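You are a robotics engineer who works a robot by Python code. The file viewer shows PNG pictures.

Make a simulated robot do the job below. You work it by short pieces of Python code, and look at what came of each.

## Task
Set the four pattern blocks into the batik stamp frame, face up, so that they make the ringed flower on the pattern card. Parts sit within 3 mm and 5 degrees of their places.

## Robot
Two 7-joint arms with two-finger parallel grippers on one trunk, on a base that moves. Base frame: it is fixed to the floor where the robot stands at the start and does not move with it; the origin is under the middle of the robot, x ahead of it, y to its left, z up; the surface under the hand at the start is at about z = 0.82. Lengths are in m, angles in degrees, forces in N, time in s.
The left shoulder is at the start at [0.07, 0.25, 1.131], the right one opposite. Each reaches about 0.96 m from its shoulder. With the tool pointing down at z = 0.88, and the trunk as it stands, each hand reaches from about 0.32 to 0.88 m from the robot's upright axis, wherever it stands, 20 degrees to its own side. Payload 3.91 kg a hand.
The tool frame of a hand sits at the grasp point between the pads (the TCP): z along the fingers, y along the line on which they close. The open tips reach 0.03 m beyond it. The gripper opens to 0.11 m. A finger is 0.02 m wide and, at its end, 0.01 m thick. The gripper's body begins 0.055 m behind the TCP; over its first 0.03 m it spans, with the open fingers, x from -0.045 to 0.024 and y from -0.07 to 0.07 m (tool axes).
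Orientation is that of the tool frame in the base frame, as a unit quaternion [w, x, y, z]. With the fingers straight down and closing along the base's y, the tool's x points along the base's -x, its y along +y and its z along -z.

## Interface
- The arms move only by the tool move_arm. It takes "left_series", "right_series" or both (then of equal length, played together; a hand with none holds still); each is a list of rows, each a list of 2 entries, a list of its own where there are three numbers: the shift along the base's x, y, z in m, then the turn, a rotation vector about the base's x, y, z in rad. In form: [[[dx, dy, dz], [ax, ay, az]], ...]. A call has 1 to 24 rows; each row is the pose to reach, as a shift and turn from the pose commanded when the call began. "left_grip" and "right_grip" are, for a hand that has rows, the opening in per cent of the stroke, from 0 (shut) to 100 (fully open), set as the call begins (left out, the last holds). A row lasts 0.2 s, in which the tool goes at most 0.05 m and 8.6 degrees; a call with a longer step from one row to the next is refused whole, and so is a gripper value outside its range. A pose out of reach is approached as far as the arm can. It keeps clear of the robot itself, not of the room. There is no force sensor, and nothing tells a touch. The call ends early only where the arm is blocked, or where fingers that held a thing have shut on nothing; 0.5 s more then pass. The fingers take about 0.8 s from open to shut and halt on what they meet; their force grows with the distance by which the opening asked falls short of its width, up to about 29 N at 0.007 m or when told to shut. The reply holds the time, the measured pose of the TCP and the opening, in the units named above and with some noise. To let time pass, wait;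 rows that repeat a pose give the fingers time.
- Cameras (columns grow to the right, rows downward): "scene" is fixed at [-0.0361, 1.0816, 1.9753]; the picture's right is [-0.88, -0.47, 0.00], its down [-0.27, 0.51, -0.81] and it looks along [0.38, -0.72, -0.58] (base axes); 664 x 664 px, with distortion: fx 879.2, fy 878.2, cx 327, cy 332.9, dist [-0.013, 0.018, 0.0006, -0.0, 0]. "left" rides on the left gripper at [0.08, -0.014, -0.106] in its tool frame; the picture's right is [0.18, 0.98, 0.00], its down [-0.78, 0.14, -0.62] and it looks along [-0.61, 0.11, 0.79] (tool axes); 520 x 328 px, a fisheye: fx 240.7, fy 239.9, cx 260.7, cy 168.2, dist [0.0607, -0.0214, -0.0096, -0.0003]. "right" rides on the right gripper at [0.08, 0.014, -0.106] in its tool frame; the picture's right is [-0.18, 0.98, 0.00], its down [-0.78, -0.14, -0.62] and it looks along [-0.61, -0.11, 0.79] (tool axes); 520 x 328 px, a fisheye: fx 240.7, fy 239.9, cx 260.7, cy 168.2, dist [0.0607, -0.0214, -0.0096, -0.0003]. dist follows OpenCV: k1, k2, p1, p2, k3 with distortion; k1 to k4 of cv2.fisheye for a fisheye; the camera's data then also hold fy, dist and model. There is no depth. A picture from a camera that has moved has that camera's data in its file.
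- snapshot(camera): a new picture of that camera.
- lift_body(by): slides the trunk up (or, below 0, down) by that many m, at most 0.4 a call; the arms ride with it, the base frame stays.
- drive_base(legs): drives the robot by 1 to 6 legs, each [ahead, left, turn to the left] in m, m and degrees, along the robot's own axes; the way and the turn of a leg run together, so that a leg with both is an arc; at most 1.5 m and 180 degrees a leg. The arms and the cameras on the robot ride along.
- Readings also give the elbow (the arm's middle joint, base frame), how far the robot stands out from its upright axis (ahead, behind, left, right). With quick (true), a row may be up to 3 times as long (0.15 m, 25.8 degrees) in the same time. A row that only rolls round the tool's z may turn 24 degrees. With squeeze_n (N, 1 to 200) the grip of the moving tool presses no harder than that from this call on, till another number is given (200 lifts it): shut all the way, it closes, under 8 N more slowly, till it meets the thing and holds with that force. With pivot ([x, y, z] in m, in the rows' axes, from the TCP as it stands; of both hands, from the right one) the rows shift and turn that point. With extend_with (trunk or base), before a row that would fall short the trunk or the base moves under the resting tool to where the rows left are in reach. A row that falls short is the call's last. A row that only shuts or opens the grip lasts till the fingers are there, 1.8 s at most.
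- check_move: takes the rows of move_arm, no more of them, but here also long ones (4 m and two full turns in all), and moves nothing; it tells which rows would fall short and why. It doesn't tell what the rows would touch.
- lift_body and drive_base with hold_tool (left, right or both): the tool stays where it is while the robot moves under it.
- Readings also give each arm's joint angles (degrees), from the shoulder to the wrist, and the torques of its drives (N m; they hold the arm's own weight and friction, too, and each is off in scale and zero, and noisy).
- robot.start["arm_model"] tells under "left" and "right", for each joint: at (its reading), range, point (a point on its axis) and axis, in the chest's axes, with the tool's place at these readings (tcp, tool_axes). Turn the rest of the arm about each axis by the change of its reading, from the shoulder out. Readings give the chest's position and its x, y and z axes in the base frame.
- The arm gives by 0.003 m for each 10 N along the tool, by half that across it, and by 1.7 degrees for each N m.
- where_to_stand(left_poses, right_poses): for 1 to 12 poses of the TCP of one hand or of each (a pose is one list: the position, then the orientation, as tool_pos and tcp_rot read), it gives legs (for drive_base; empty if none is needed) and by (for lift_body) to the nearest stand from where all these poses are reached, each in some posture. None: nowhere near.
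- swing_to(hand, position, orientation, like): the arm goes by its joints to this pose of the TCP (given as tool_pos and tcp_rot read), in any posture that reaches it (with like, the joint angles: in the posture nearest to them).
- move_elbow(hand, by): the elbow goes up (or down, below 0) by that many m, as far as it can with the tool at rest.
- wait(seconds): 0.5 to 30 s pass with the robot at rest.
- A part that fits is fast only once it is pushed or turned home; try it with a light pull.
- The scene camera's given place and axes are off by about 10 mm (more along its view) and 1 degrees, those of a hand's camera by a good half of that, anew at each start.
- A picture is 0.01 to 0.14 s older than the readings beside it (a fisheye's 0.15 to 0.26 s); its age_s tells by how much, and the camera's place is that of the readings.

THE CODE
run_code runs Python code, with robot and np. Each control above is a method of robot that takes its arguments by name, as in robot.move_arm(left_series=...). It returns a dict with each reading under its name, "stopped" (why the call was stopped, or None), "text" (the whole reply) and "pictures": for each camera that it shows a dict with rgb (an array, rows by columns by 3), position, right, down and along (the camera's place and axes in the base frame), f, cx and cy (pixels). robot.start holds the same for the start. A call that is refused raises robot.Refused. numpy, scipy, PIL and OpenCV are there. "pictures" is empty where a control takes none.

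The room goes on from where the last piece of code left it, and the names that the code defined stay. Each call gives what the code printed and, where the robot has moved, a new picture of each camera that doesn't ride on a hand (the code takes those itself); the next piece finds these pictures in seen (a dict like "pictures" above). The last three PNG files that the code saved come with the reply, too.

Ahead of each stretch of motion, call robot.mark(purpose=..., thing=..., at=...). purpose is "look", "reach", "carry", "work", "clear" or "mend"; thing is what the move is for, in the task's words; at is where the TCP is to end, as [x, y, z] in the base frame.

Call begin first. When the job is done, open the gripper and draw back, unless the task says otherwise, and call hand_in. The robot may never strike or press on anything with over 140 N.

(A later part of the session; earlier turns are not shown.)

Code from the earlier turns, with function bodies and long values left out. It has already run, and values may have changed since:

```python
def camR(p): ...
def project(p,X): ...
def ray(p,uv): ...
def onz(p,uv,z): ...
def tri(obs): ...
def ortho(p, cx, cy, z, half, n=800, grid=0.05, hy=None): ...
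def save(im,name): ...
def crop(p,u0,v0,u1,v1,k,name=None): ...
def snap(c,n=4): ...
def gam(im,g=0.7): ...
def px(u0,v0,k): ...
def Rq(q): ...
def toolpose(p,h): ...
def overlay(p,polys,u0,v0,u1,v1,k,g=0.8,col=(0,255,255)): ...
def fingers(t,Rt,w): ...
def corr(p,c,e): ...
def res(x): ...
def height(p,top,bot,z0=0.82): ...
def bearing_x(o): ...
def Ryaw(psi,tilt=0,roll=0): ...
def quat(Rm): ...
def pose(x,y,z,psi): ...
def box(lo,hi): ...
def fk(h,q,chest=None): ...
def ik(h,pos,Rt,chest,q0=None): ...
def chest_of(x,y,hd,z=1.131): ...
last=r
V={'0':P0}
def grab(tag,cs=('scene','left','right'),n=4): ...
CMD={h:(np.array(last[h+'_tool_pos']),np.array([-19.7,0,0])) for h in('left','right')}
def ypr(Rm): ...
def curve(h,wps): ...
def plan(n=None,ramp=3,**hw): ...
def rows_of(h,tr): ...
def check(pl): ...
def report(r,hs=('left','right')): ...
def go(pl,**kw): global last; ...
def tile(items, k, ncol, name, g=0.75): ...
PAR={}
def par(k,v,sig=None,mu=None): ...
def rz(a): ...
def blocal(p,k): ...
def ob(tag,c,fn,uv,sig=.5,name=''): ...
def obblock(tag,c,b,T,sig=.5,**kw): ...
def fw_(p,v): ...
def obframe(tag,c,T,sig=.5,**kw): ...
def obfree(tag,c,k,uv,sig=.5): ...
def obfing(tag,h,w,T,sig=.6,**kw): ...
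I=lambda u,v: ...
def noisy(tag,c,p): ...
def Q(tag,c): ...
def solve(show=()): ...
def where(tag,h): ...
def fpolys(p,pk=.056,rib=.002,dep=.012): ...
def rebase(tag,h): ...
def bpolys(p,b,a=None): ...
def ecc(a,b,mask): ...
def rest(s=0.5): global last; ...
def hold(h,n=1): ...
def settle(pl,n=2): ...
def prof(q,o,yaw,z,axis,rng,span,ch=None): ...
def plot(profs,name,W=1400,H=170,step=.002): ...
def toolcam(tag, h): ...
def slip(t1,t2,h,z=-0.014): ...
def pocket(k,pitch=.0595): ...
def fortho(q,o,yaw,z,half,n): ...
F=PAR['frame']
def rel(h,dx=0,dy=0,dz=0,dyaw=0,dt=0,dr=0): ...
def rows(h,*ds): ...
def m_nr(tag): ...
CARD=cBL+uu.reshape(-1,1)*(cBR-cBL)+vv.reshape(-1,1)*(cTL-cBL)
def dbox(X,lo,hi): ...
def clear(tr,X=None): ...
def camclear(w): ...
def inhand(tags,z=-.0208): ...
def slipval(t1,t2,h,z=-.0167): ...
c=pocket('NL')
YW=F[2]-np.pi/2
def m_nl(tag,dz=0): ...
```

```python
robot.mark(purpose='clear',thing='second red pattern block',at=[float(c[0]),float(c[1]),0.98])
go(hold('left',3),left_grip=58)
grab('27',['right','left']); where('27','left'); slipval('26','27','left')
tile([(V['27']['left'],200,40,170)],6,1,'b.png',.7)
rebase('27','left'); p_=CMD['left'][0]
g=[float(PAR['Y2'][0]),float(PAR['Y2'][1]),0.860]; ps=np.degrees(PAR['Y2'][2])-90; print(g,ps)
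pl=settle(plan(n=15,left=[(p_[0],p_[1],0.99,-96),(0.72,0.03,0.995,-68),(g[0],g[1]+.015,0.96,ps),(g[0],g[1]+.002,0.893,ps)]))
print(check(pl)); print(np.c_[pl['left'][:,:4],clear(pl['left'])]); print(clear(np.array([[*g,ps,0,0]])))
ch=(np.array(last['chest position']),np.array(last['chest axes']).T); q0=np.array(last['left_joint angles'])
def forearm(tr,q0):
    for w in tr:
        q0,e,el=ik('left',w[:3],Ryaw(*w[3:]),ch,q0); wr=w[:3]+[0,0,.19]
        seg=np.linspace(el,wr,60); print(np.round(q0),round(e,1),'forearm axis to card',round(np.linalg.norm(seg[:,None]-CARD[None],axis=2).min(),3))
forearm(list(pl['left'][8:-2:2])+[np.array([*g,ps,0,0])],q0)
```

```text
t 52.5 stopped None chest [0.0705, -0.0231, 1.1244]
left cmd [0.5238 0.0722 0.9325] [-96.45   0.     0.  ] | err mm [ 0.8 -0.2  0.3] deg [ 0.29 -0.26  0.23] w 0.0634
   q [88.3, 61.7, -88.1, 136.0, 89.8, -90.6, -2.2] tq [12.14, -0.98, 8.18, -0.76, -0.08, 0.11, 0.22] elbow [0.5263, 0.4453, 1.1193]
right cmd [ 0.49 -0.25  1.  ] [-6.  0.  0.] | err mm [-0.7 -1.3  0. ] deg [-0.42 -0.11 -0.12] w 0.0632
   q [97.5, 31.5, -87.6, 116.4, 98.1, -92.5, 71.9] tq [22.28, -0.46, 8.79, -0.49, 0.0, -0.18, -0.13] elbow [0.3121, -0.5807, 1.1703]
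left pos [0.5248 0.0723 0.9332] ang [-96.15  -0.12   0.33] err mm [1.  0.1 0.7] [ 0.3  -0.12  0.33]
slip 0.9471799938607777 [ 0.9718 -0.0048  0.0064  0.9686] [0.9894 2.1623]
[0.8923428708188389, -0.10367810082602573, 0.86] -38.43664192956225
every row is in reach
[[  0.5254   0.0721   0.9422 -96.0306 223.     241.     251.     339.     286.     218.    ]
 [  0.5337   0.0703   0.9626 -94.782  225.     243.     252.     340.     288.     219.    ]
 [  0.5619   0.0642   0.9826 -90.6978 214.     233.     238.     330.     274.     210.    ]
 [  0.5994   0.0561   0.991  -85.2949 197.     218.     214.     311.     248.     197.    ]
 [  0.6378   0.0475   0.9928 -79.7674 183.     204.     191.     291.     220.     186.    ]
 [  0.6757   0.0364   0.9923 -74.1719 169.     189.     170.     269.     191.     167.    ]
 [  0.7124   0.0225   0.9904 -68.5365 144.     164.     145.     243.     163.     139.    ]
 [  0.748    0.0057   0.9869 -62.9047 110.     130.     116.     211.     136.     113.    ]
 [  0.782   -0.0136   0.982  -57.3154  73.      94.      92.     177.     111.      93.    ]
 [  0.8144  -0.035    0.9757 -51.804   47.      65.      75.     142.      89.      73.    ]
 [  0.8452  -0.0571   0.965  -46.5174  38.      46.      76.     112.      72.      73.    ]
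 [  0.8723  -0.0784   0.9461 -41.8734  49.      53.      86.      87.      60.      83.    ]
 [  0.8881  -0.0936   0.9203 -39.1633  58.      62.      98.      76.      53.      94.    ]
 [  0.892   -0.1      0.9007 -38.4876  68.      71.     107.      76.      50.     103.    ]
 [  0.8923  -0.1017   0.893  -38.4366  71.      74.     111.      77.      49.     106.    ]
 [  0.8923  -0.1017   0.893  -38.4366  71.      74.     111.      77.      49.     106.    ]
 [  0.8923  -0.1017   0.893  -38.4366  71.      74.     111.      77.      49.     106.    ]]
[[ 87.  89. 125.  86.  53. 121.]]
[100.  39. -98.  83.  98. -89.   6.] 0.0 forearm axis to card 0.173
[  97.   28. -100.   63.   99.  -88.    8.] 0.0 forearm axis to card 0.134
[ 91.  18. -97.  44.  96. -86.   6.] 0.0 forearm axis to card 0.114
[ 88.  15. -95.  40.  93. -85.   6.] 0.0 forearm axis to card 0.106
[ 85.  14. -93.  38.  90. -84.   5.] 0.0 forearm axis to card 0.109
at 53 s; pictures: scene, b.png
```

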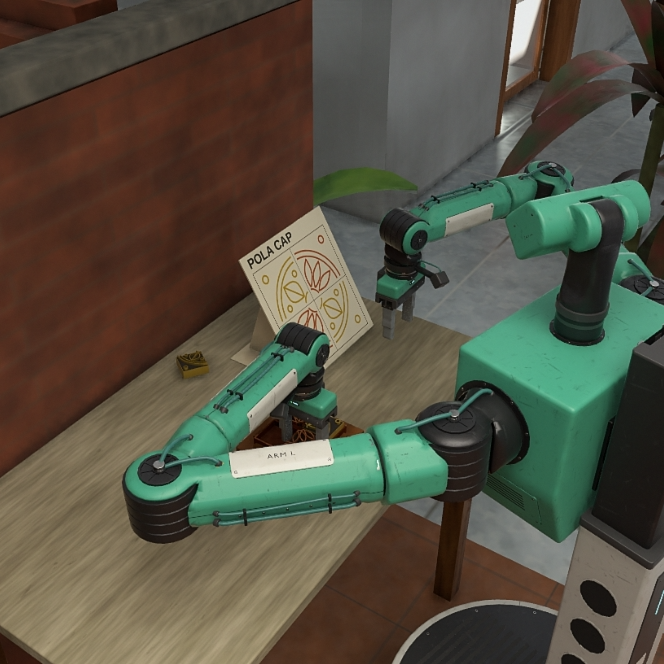

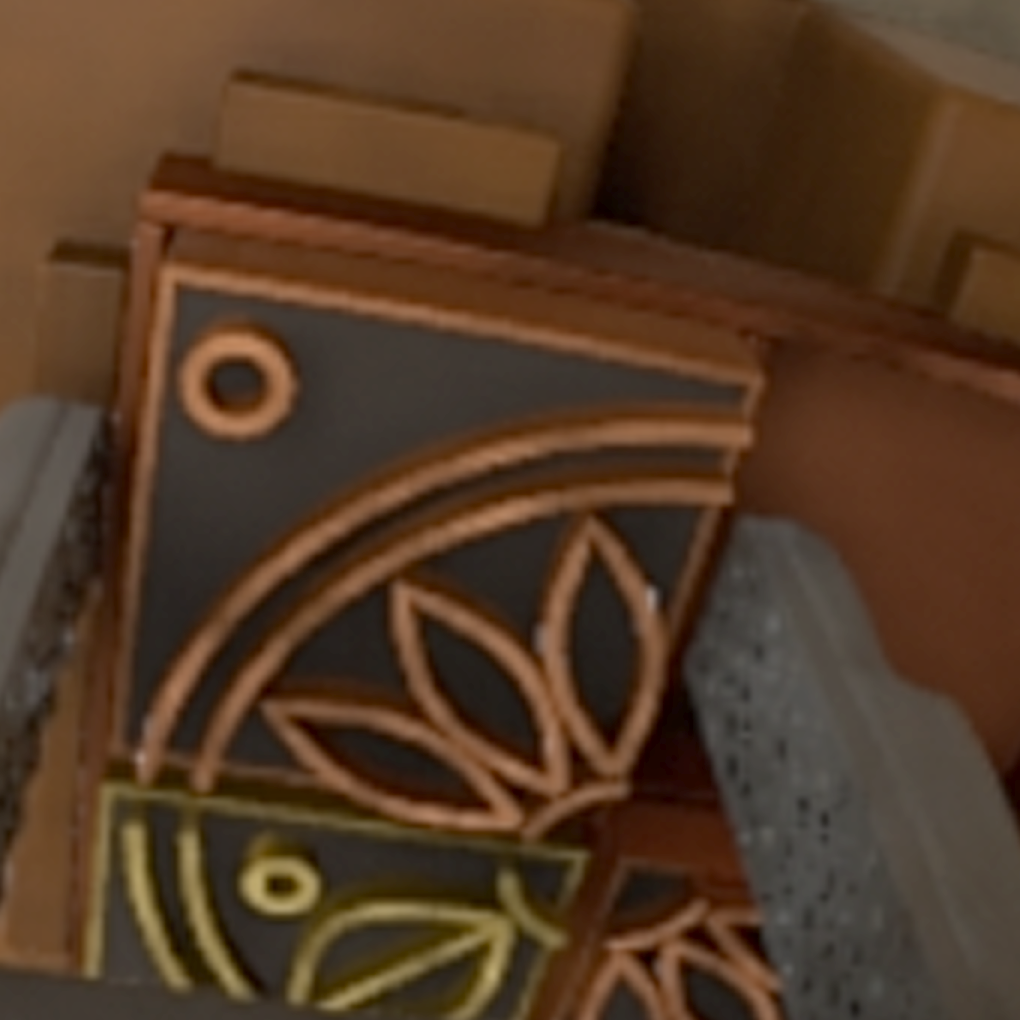

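```python
pl=settle(plan(n=15,left=[(p_[0],p_[1],0.955,-96.1),(p_[0]+.02,p_[1],0.99,-94),(0.74,0.025,0.995,-66),(g[0],g[1]+.015,0.96,ps),(g[0],g[1]+.002,0.893,ps)]))
t_=check(pl); cl=clear(pl['left']); print(t_,cl.min(0)); print(pl['left'][:4])
if t_.startswith('every') and cl.min()>25:
    robot.mark(purpose='reach',thing='last yellow pattern block',at=g)
    go(pl,left_grip=65)
    grab('28'); where('28','left')
    q=Q('28','left')
    save(overlay(q,bpolys(PAR,'Y2')+fingers(*q['tool'],last['left_grip_width']),0,0,520,328,2,.7),'a.png')
    save(gam(ortho(q,g[0],g[1],0.8389,0.05,600,0.01)),'b.png')
    save(gam(crop(V['28']['right'],420,20,520,160,7),.7),'c.png')
```

```text
every row is in reach [39. 48. 78. 76. 49. 74.]
[[  0.5252   0.0722   0.9424 -96.083   -0.1033   0.1804]
 [  0.5307   0.0722   0.9644 -95.4733  -0.0086   0.015 ]
 [  0.558    0.0682   0.9844 -91.9701   0.       0.    ]
 [  0.5967   0.0595   0.9901 -86.5256   0.       0.    ]]
t 56.6 stopped None chest [0.0709, -0.0231, 1.1181]
left cmd [ 0.8923 -0.1017  0.893 ] [-38.4366   0.       0.    ] | err mm [-0.8 -0.8 -1.9] deg [-0.46  0.15 -0.07] w 0.0711
   q [87.3, 16.8, -89.7, 43.2, 88.5, -87.7, 7.2] tq [24.41, -1.3, 7.63, -1.15, -0.17, 0.13, 0.25] elbow [0.6148, 0.1538, 1.0958]
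right cmd [ 0.49 -0.25  1.  ] [-6.  0.  0.] | err mm [-2.1 -1.   0.5] deg [-0.42 -0.22 -0.13] w 0.0632
   q [98.1, 31.5, -87.1, 116.4, 98.9, -92.9, 72.1] tq [22.28, -0.12, 9.16, -0.15, -0.04, -0.14, -0.02] elbow [0.311, -0.5781, 1.169]
left pos [ 0.8909 -0.1014  0.8921] ang [-38.71   0.22  -0.17] err mm [-1.5  0.2 -0.9] [-0.28  0.22 -0.17]
at 57 s; pictures: scene, a.png, b.png, c.png
```

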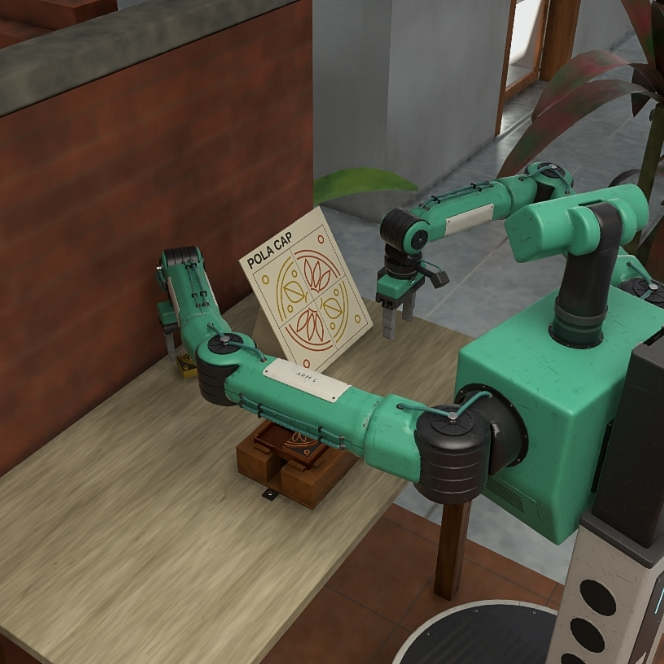

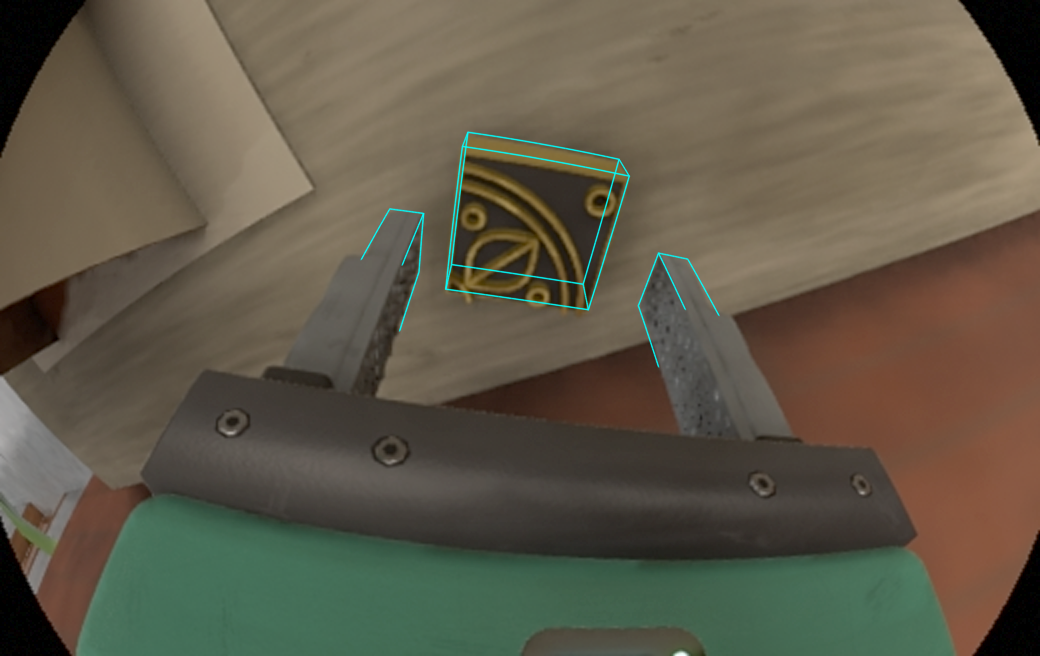

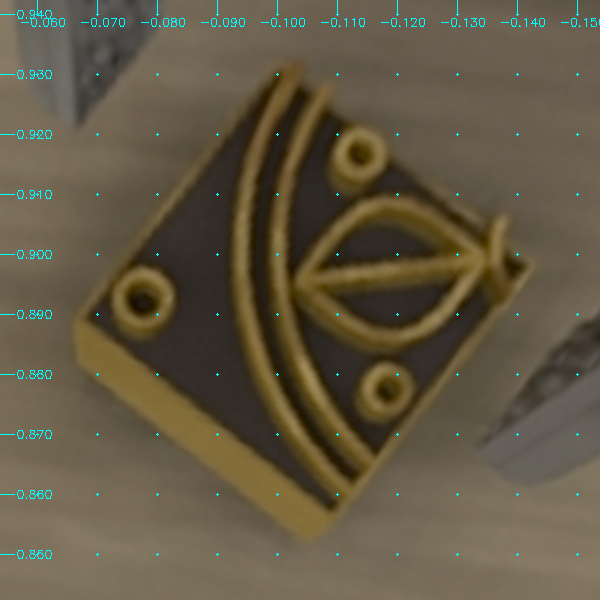

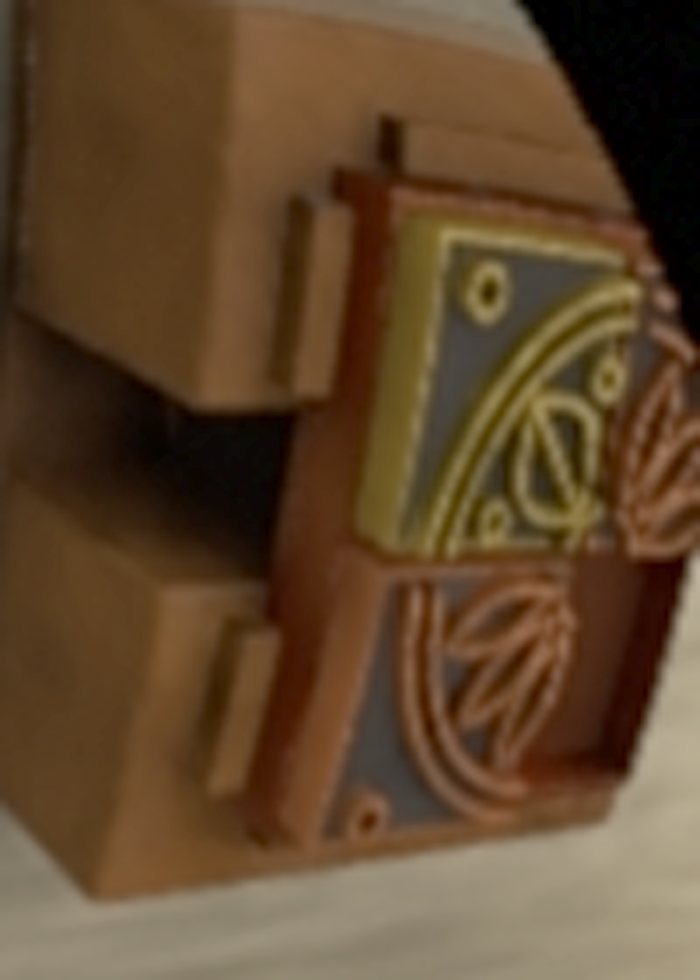

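```python
rebase('28','left')
g=[0.8935,-0.1045,0.8603]
go(settle(plan(n=5,ramp=2,left=[(*g[:2],0.877,-38.1),(*g,-38.1)]),1))
if -0.002<last['left_tool_pos'][2]-g[2]<0.0012:
    go(hold('left',5),left_grip=0,squeeze_n=200)
grab('29',['left','scene']); where('29','left')
inhand(['15','22','29'])
```

```text
t 58.0 stopped None chest [0.0709, -0.023, 1.1181]
left cmd [ 0.8935 -0.1045  0.8603] [-38.1   0.    0. ] | err mm [ 1.  -0.2  0.5] deg [ 0.4  -0.18  0.18] w 0.0711
   q [84.8, 15.6, -89.3, 40.6, 87.4, -85.3, 6.8] tq [24.08, -1.98, 7.21, -1.3, -0.17, 0.16, 0.2] elbow [0.6146, 0.1424, 1.0824]
right cmd [ 0.49 -0.25  1.  ] [-6.  0.  0.] | err mm [-2.1 -0.8  0.5] deg [-0.42 -0.22 -0.13] w 0.0632
   q [98.1, 31.5, -87.1, 116.4, 98.9, -92.9, 72.1] tq [22.11, -1.18, 9.19, -1.33, -0.05, -0.11, 0.0] elbow [0.311, -0.5781, 1.169]
t 59.4 stopped None chest [0.0708, -0.023, 1.1181]
left cmd [ 0.8935 -0.1045  0.8603] [-38.1   0.    0. ] | err mm [ 1.  -0.1  0.2] deg [ 0.4  -0.07  0.22] w 0.0546
   q [84.8, 15.5, -89.3, 40.4, 87.4, -85.4, 6.7] tq [24.81, -1.7, 6.83, -1.05, -0.06, 0.12, 0.23] elbow [0.6134, 0.1451, 1.0833]
right cmd [ 0.49 -0.25  1.  ] [-6.  0.  0.] | err mm [-2.1 -0.9  0.5] deg [-0.42 -0.22 -0.13] w 0.0632
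   q [98.1, 31.5, -87.2, 116.4, 98.9, -92.9, 72.1] tq [22.37, -0.98, 10.25, -1.01, 0.08, -0.21, -0.1] elbow [0.311, -0.5781, 1.169]
left pos [ 0.8931 -0.1031  0.8608] ang [-37.85   0.13   0.18] err mm [-0.4  1.4  0.5] [0.25 0.13 0.18]
at 59 s; pictures: scene, a.png, b.png
```

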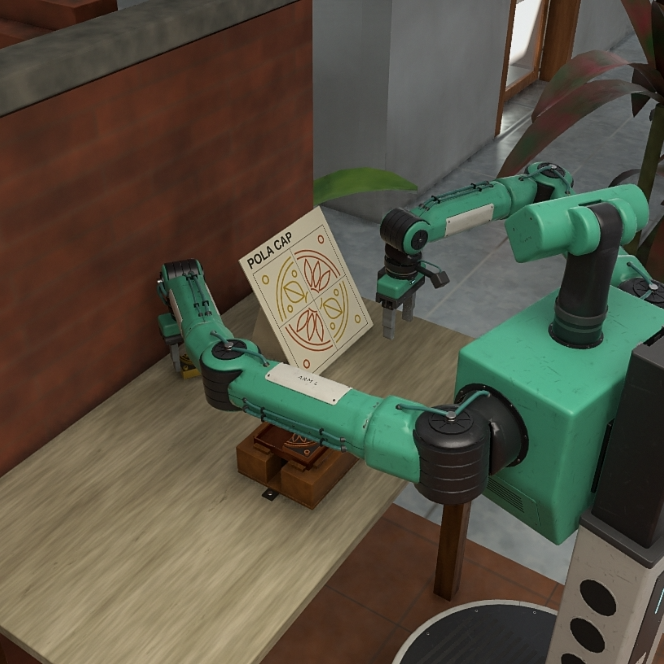

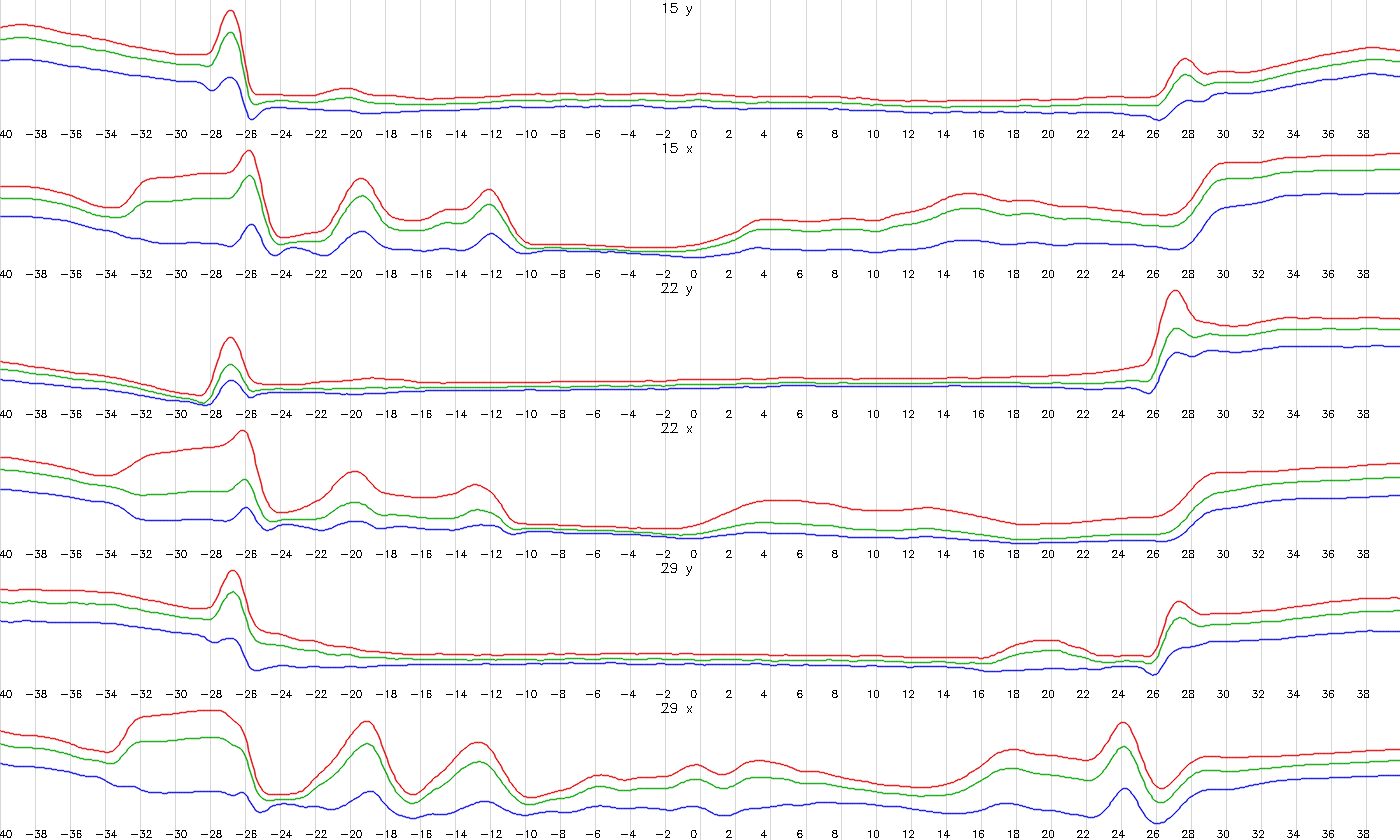

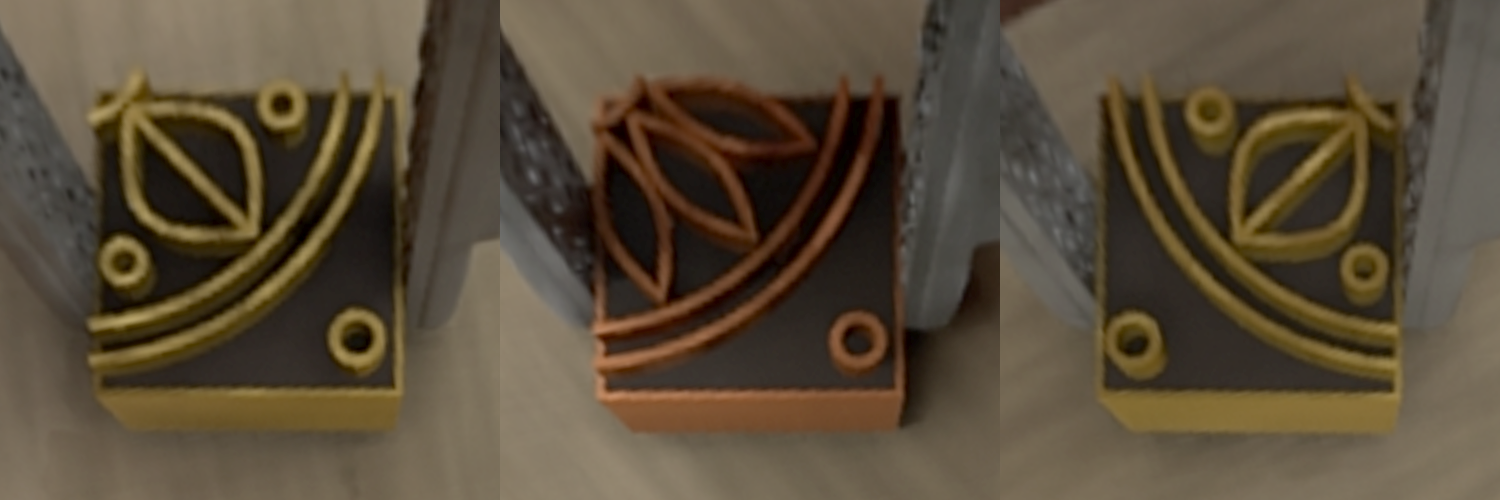

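```python
rebase('29','left'); p_=CMD['left'][0]; c=pocket('FL'); print(c)
tgt=c+rz(F[2])@[0.0072,-0.0008,0]; tgt[2]=0.940; print(tgt)
pl=settle(plan(n=20,ramp=4,left=[(p_[0],p_[1]+.005,0.89,-38),(0.865,-0.04,0.945,-46),(0.72,0.04,0.995,-76,0,5),(tgt[0],tgt[1]+.001,0.995,-96.4,0,10),(tgt[0],tgt[1]+.001,0.965,-96.4,0,10),(tgt[0],tgt[1]+.001,0.950,-96.4,0,10)]))
t_=check(pl); cl=clear(pl['left']); print(len(pl['left']),t_,cl.min(0)); print(pl['left'])
if t_.startswith('every') and cl.min()>=25:
    robot.mark(purpose='carry',thing='last yellow pattern block',at=[float(x) for x in tgt])
    go(pl)
    grab('30'); where('30','left'); slipval('29','30','left')
    q=Q('30','left')
    def held(q,x0=-.0005): t,Rt=q['tool']; return [x@Rt.T+t for x in box((x0-.0275,-.0272,.0215),(x0+.0275,.0278,.040))]
    save(np.vstack([overlay(q,f,110,20,370,200,4,.65) for f in (fpolys(PAR,pk=.0568,rib=.0027,dep=.0001)+held(q),[])]),'a.png')
    save(gam(crop(V['30']['right'],420,20,520,160,7),.7),'c.png')
```

```text
[0.5835 0.0655 0.8985]
[0.5906 0.0639 0.94  ]
22 every row is in reach [61. 70. 95. 84. 52. 93.]
[[  0.8935  -0.1026   0.8654 -37.8535   0.0503   0.1638]
 [  0.8925  -0.0991   0.8764 -38.1832   0.0317   0.1031]
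 [  0.8892  -0.0907   0.8924 -39.1723   0.012    0.0391]
 [  0.8823  -0.0755   0.9113 -41.1549   0.0007   0.0024]
 [  0.8713  -0.0573   0.9283 -44.018    0.       0.0983]
 [  0.8545  -0.0406   0.9418 -47.8624   0.       0.5106]
 [  0.8346  -0.0256   0.953  -52.18     0.       1.1049]
 [  0.813   -0.0118   0.9624 -56.7378   0.       1.8047]
 [  0.7904   0.0012   0.9707 -61.4341   0.       2.5725]
 [  0.7671   0.0133   0.9781 -66.1637   0.       3.3857]
 [  0.743    0.0245   0.9844 -70.8642   0.       4.241 ]
 [  0.7181   0.0346   0.9894 -75.5103   0.       5.1417]
 [  0.6924   0.0432   0.993  -80.0654   0.       6.09  ]
 [  0.6661   0.0502   0.9948 -84.4779   0.       7.086 ]
 [  0.6393   0.0555   0.9947 -88.7254   0.       8.119 ]
 [  0.6125   0.0607   0.9924 -92.9362   0.       9.151 ]
 [  0.5911   0.0648   0.9827 -96.3085   0.       9.9776]
 [  0.5906   0.0649   0.965  -96.4      0.      10.    ]
 [  0.5906   0.0649   0.9541 -96.4      0.      10.    ]
 [  0.5906   0.0649   0.95   -96.4      0.      10.    ]
 [  0.5906   0.0649   0.95   -96.4      0.      10.    ]
 [  0.5906   0.0649   0.95   -96.4      0.      10.    ]]
t 64.3 stopped None chest [0.0705, -0.0227, 1.1145]
left cmd [0.5906 0.0649 0.95  ] [-96.4   0.   10. ] | err mm [ 0.  -0.9 -1. ] deg [-0.26 -0.19  0.31] w 0.0546
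   q [88.8, 58.2, -84.5, 119.5, 101.4, -96.5, -14.8] tq [15.29, -1.8, 10.05, -1.45, 0.09, 0.08, 0.27] elbow [0.5433, 0.4229, 1.1121]
right cmd [ 0.49 -0.25  1.  ] [-6.  0.  0.] | err mm [-1.8 -0.2 -0.2] deg [-0.42 -0.22 -0.13] w 0.0632
   q [98.3, 31.5, -87.0, 116.1, 99.2, -93.1, 71.9] tq [21.5, -0.73, 9.32, -1.11, -0.02, -0.15, -0.09] elbow [0.3125, -0.5779, 1.1682]
left pos [0.5908 0.0642 0.9505] ang [-96.52  -0.17  10.27] err mm [ 0.2 -0.7  0.5] [-0.12 -0.17  0.27]
slip 0.927429965143539 [ 0.999   0.0037 -0.0005  0.9963] [ 0.0387 -0.1687]
at 64 s; pictures: scene, a.png, c.png
```

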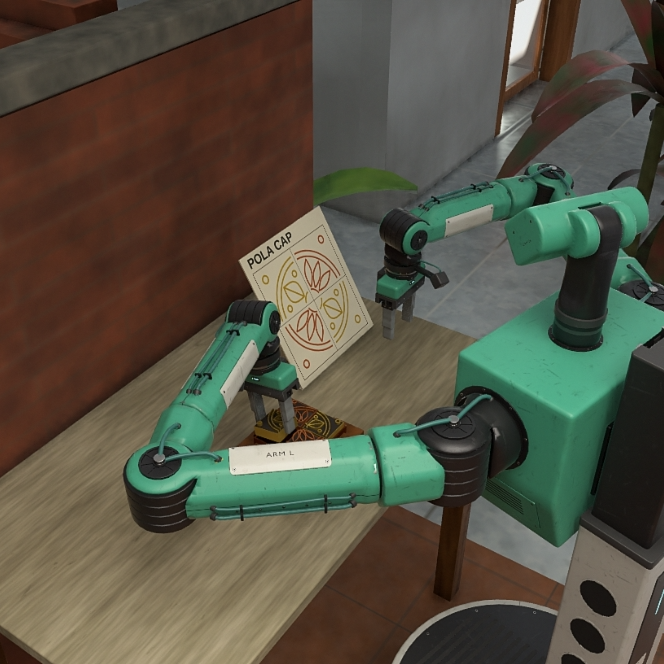

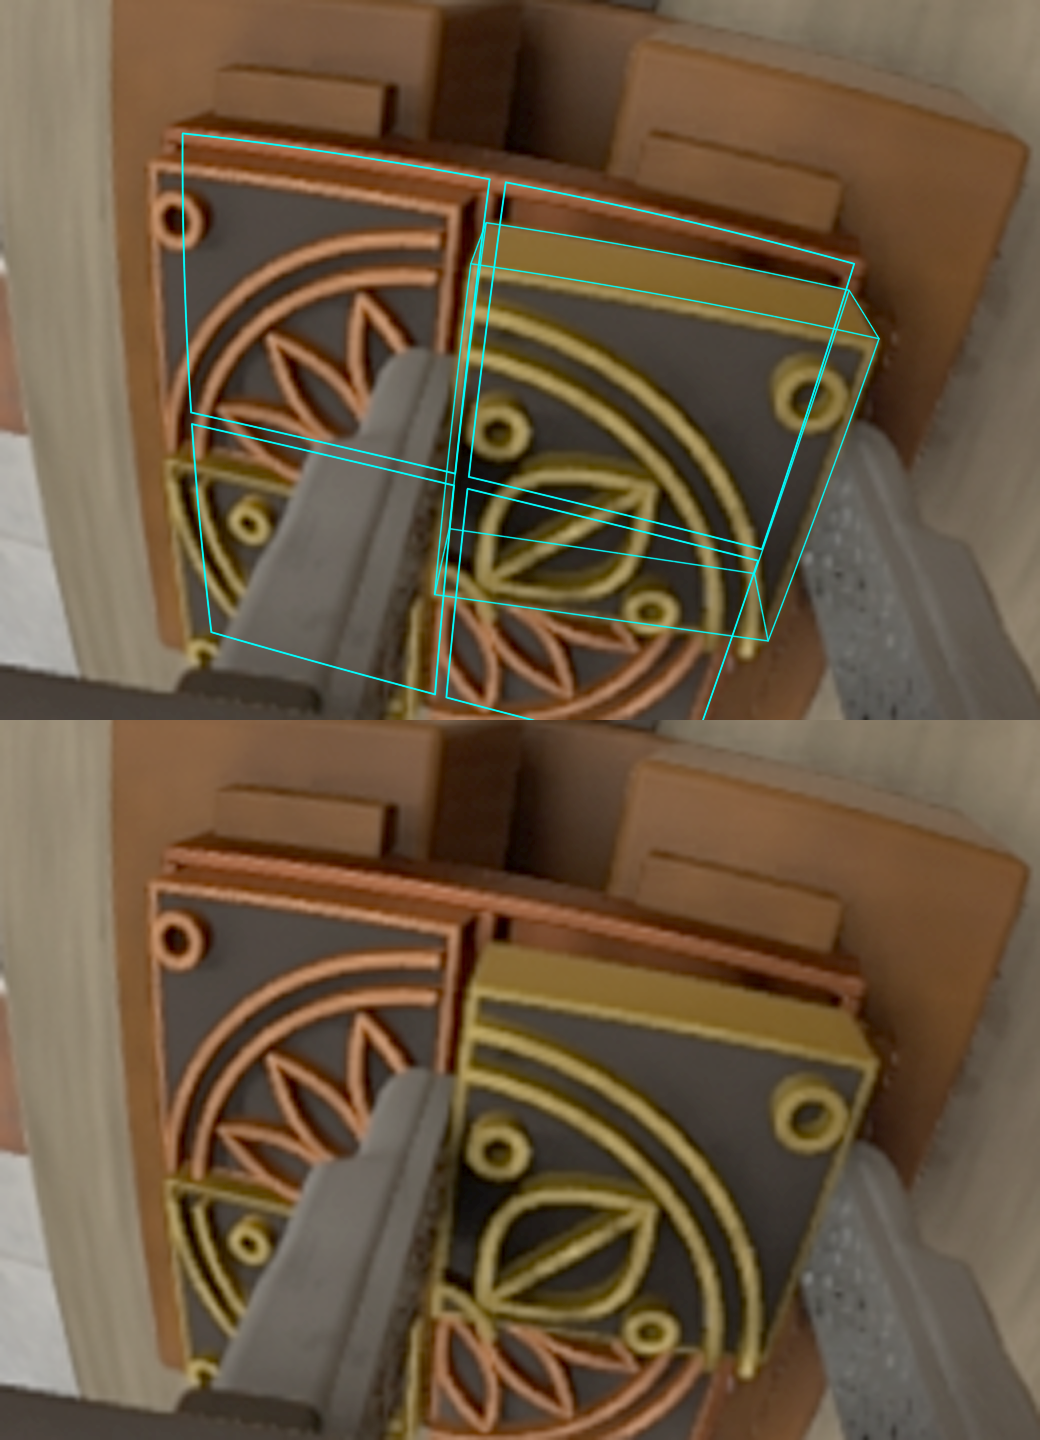

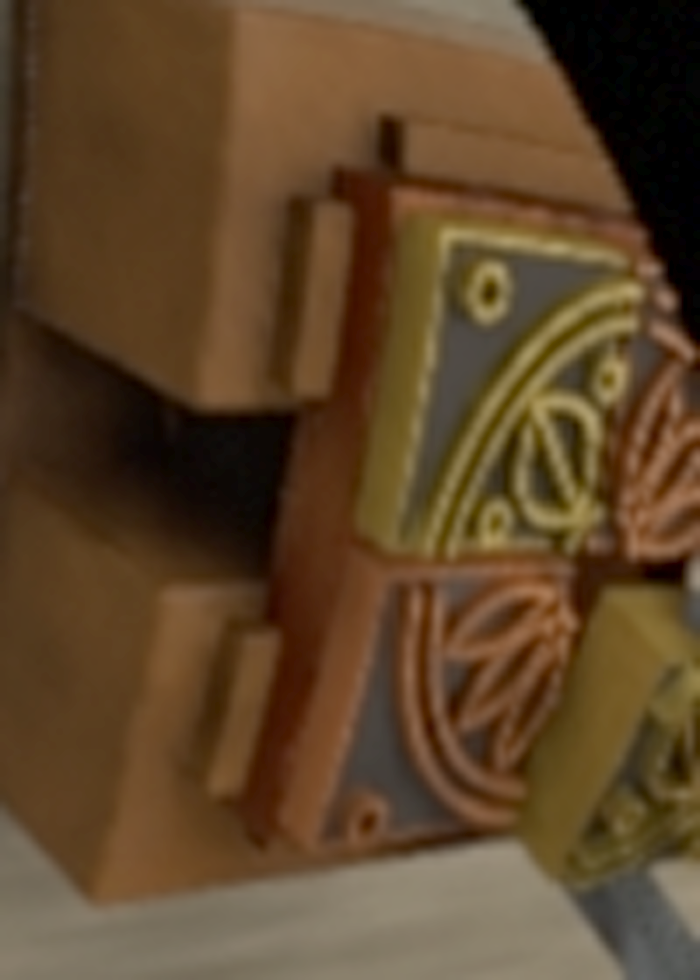

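```python
def loc(X): return (np.array(X)-[c[0],c[1],F[3]])@rz(YW)*1000
def m_fl(tag,dz=0,xs=(-.0245,-.023)):
    q=Q(tag,'left'); zr=F[3]+dz; t,Rt=q['tool']
    print('bottom corners (local mm)\n',loc(held(q)[1][:4]))
    plot([('rim x FL',prof(q,c,YW,zr,0,(-.04,.04),(.0,.024))),('rim x NL col',prof(q,c,YW,zr,0,(-.04,.04),(-.082,-.06))),
    ('rim y',prof(q,c,YW,zr,1,(-.04,.04),xs)),
    ('NL top y',prof(q,pocket('NL'),YW,zr+.0098,1,(-.04,.04),(-.0235,-.0215))),
    ('held bottom x (tool)',prof(toolcam(tag,'left'),(0,0),0,-.040,0,(-.04,.04),(-.022,.022))),('held top x (tool)',prof(toolcam(tag,'left'),(0,0),0,-.0215,0,(-.04,.04),(-.015,-.005))),
    ('held top y (tool)',prof(toolcam(tag,'left'),(0,0),0,-.0215,1,(-.04,.04),(-.0245,-.0225)))],'a.png',H=140)
    save(gam(fortho(q,(pocket('NL')+pocket('FL'))/2,YW,zr,.07,1400)[600:1200],.6),'b.png')
m_fl('30',.001)
```

```text
bottom corners (local mm)
 [[ 28.3687 -26.681   17.6177]
 [-26.6298 -26.314   17.4571]
 [-26.2401  27.8042   7.6558]
 [ 28.7585  27.4373   7.8164]]
at 64 s; pictures: a.png, b.png
```

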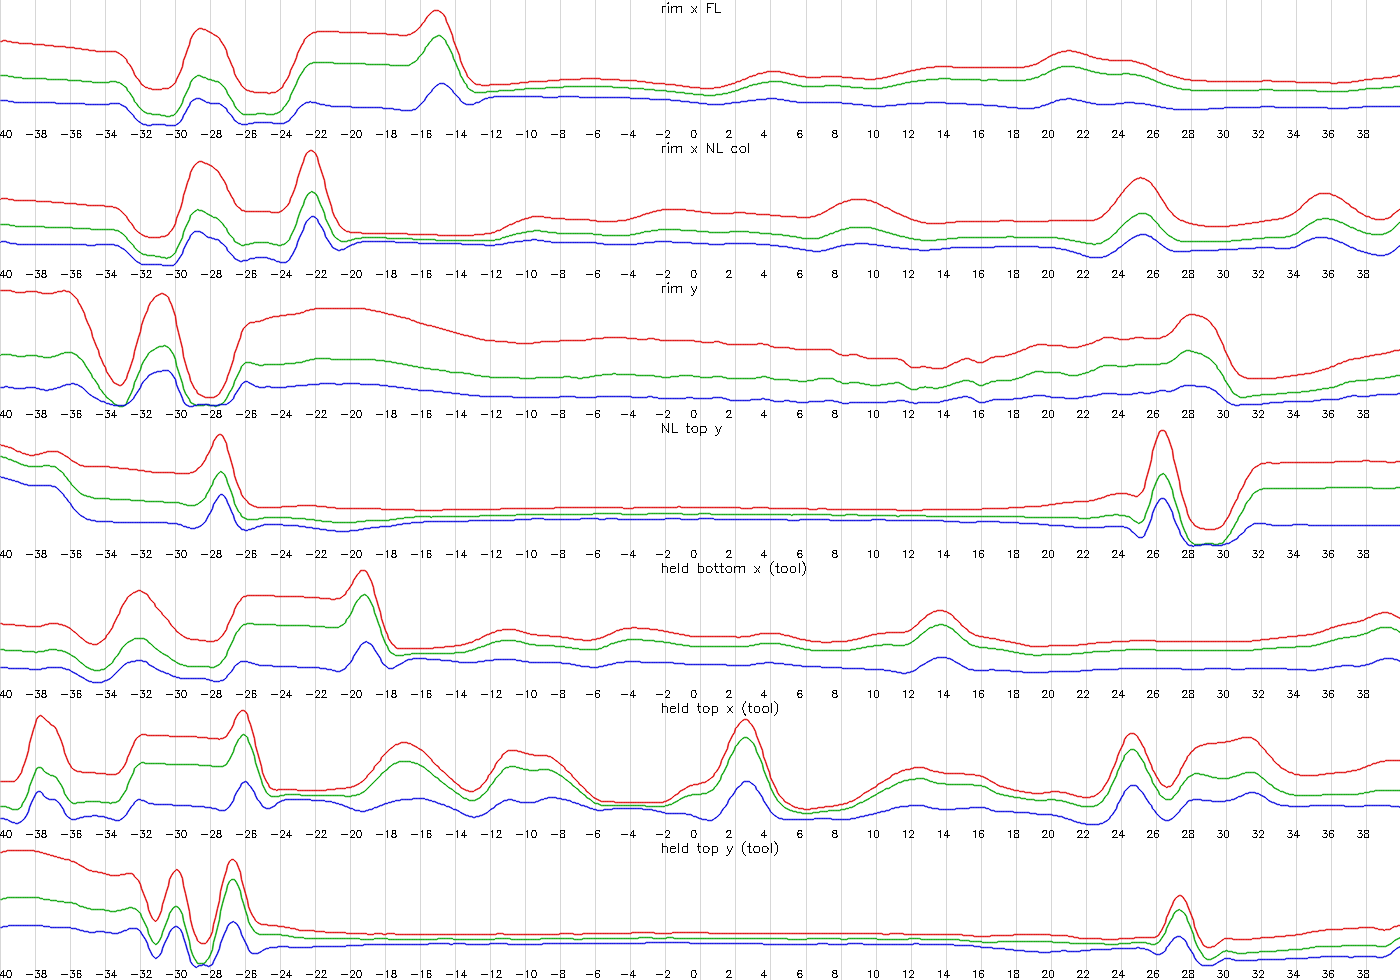

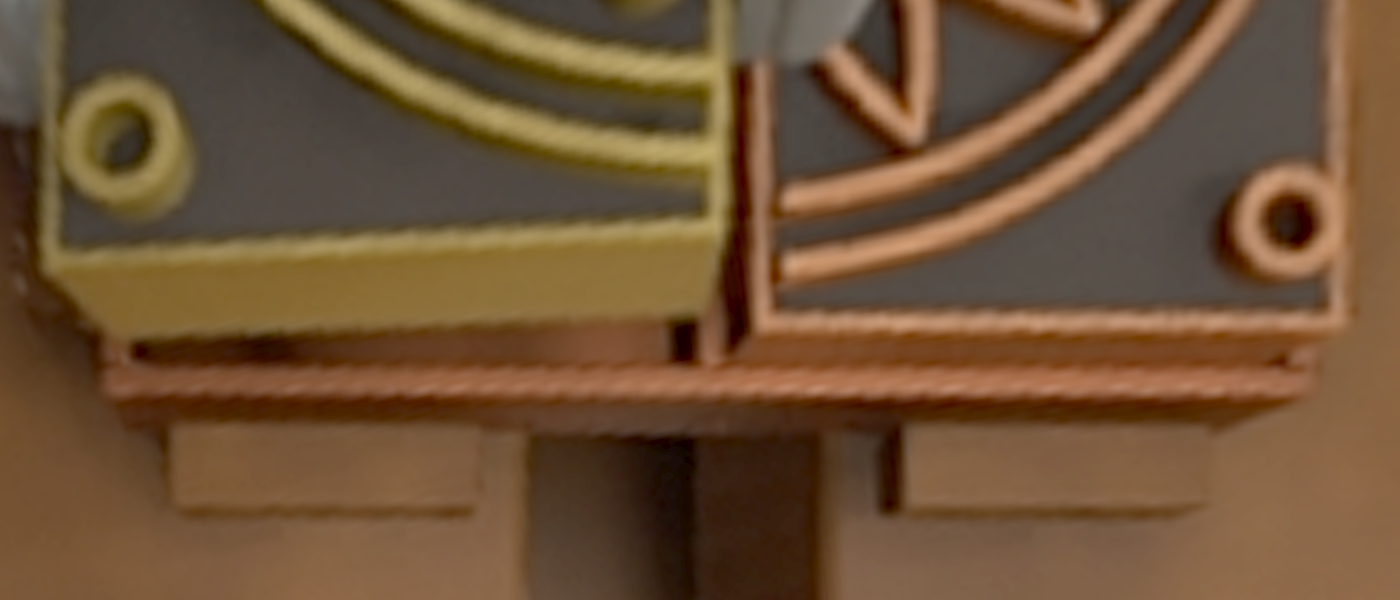

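```python
go(settle(plan(n=3,ramp=2,left=[rel('left',-1.3,-.4,-5.3,.3)])))
grab('31',['right','left','scene']); where('31','left'); m_fl('31',.0005,(-.0262,-.0245))
```

```text
t 65.4 stopped None chest [0.0705, -0.0227, 1.1149]
left cmd [0.5892 0.0646 0.9447] [-96.1   0.   10. ] | err mm [ 2.1 -1.6  0.8] deg [-0.56 -0.19  0.31] w 0.0546
   q [89.4, 58.1, -86.2, 119.6, 101.1, -95.4, -14.8] tq [15.03, -1.08, 9.99, -1.28, 0.12, 0.05, 0.24] elbow [0.5401, 0.4232, 1.1132]
right cmd [ 0.49 -0.25  1.  ] [-6.  0.  0.] | err mm [-1.8 -0.2 -0.2] deg [-0.42 -0.11 -0.12] w 0.0632
   q [98.2, 31.5, -87.0, 116.1, 99.1, -93.1, 71.9] tq [22.15, -0.86, 8.67, -0.95, 0.0, -0.18, 0.0] elbow [0.3125, -0.5779, 1.1682]
left pos [0.5908 0.0645 0.9438] ang [-96.68  -0.19  10.09] err mm [ 1.6 -0.1 -0.9] [-0.58 -0.19  0.09]
bottom corners (local mm)
 [[ 27.9455 -26.6926  10.8536]
 [-27.0518 -26.1756  10.6672]
 [-26.51    27.9708   1.03  ]
 [ 28.4872  27.4537   1.2164]]
at 65 s; pictures: scene, a.png, b.png
```

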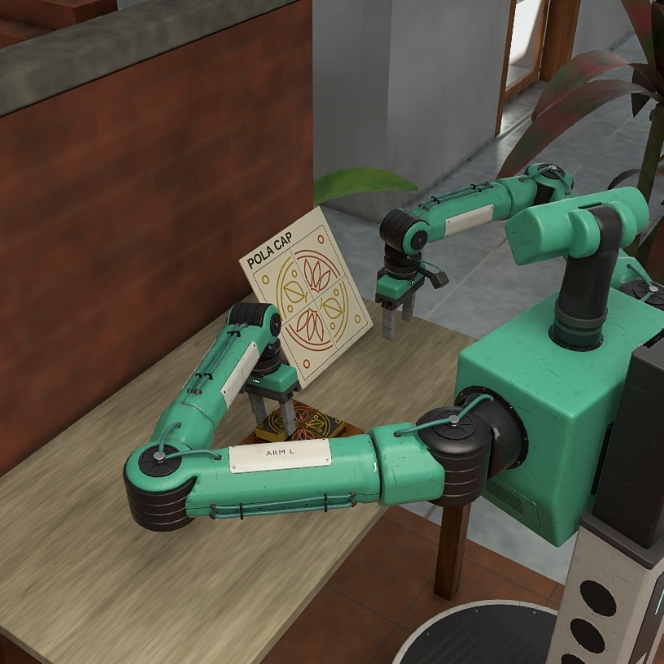

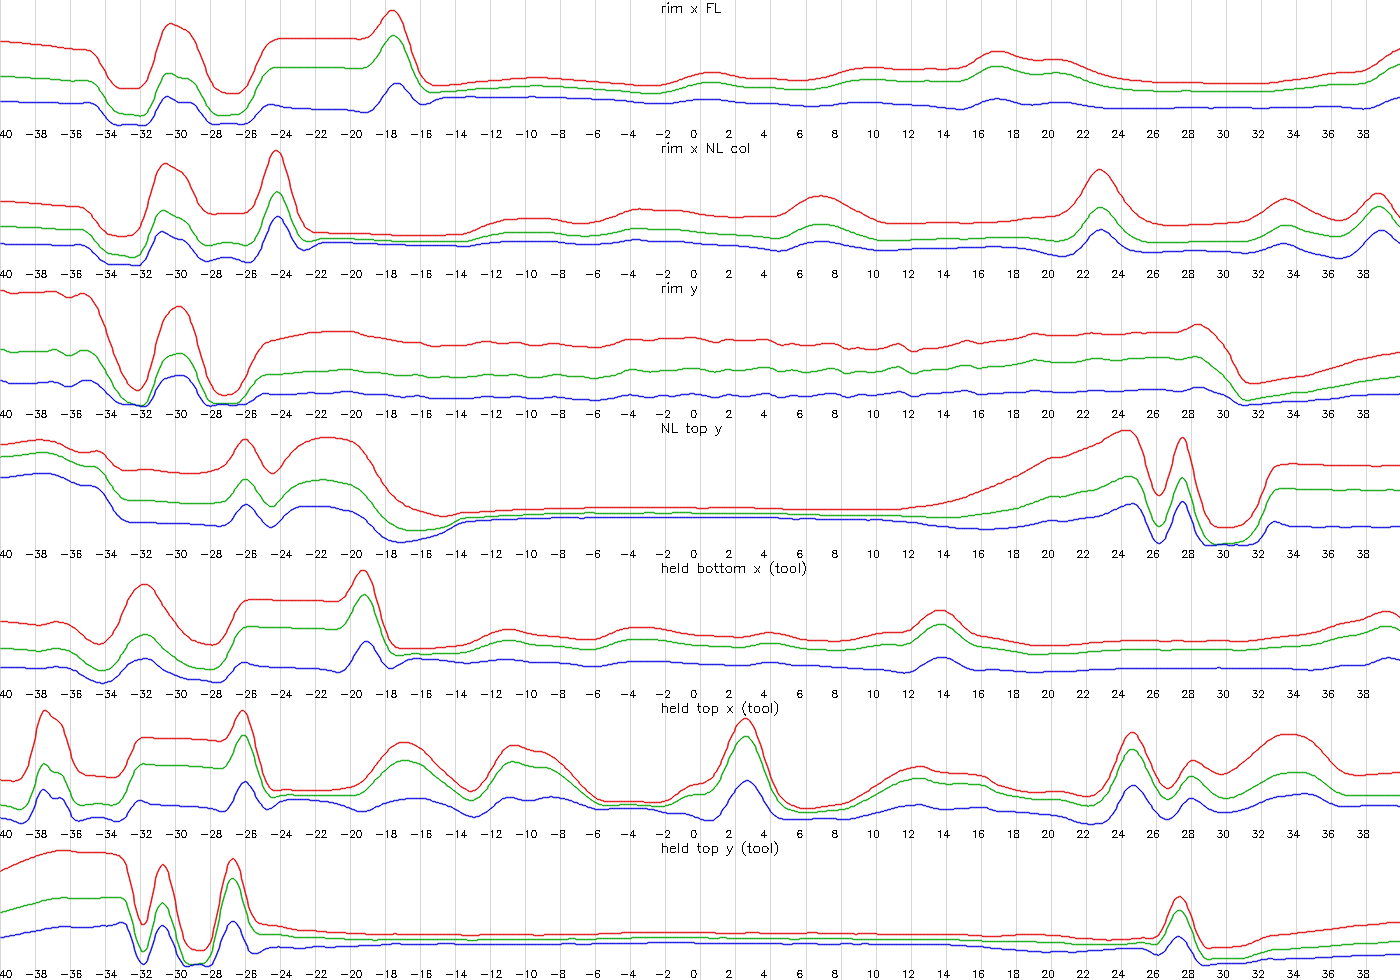

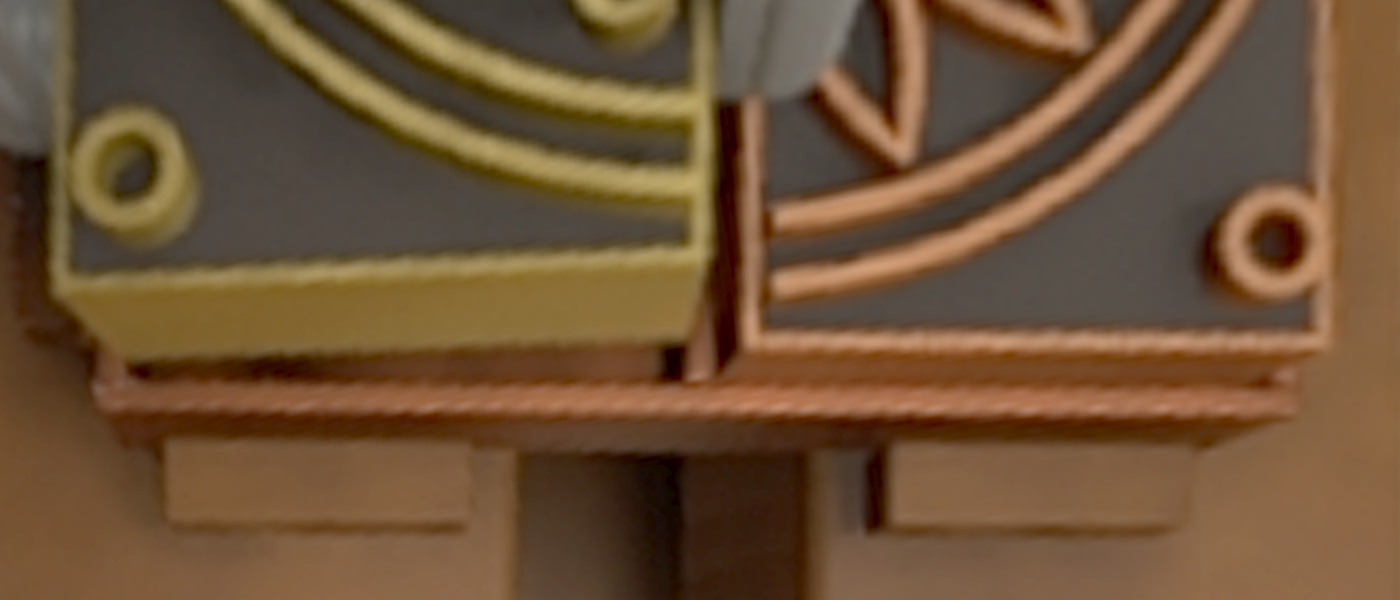

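```python
go(settle(rows('left',(-1.1,.5,0,.2),(-1.2,.5,-.7,.2),(-1.2,.5,-2,.2),(-1.1,.5,-3.5,.2),(-1.0,.5,-4.8,.2))))
grab('32',['right','left','scene']); where('32','left'); slipval('31','32','left'); m_fl('32',0,(-.0262,-.0245))
tile([(V['32']['left'],200,55,140),(V['32']['right'],400,40,140)],5,2,'c.png',.7)
```

```text
t 66.9 stopped None chest [0.0705, -0.0227, 1.1149]
left cmd [0.5883 0.0652 0.9399] [-95.9   0.   10. ] | err mm [-0.6 -0.5  0.3] deg [-0.2  -0.03 -0.25] w 0.0546
   q [89.0, 58.2, -86.4, 120.1, 100.3, -95.0, -14.0] tq [14.6, -1.11, 9.82, -1.32, 0.1, 0.13, 0.2] elbow [0.5397, 0.4227, 1.113]
right cmd [ 0.49 -0.25  1.  ] [-6.  0.  0.] | err mm [-1.8 -0.1 -0.2] deg [-0.42 -0.11 -0.12] w 0.0632
   q [98.2, 31.5, -87.0, 116.1, 99.1, -93.1, 71.9] tq [21.96, -1.12, 8.91, -1.61, -0.06, -0.21, 0.02] elbow [0.3125, -0.5792, 1.1673]
left pos [0.589  0.0646 0.9412] ang [-96.16   0.05   9.74] err mm [ 0.7 -0.6  1.3] [-0.26  0.05 -0.26]
slip 0.9960114299850767 [0.9998 0.     0.0002 1.0003] [0.0049 0.0008]
bottom corners (local mm)
 [[ 28.2285 -27.9959   7.8562]
 [-26.7715 -27.9835   7.9081]
 [-26.768   26.2235  -1.3979]
 [ 28.232   26.2111  -1.4498]]
at 67 s; pictures: scene, a.png, b.png, c.png
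```

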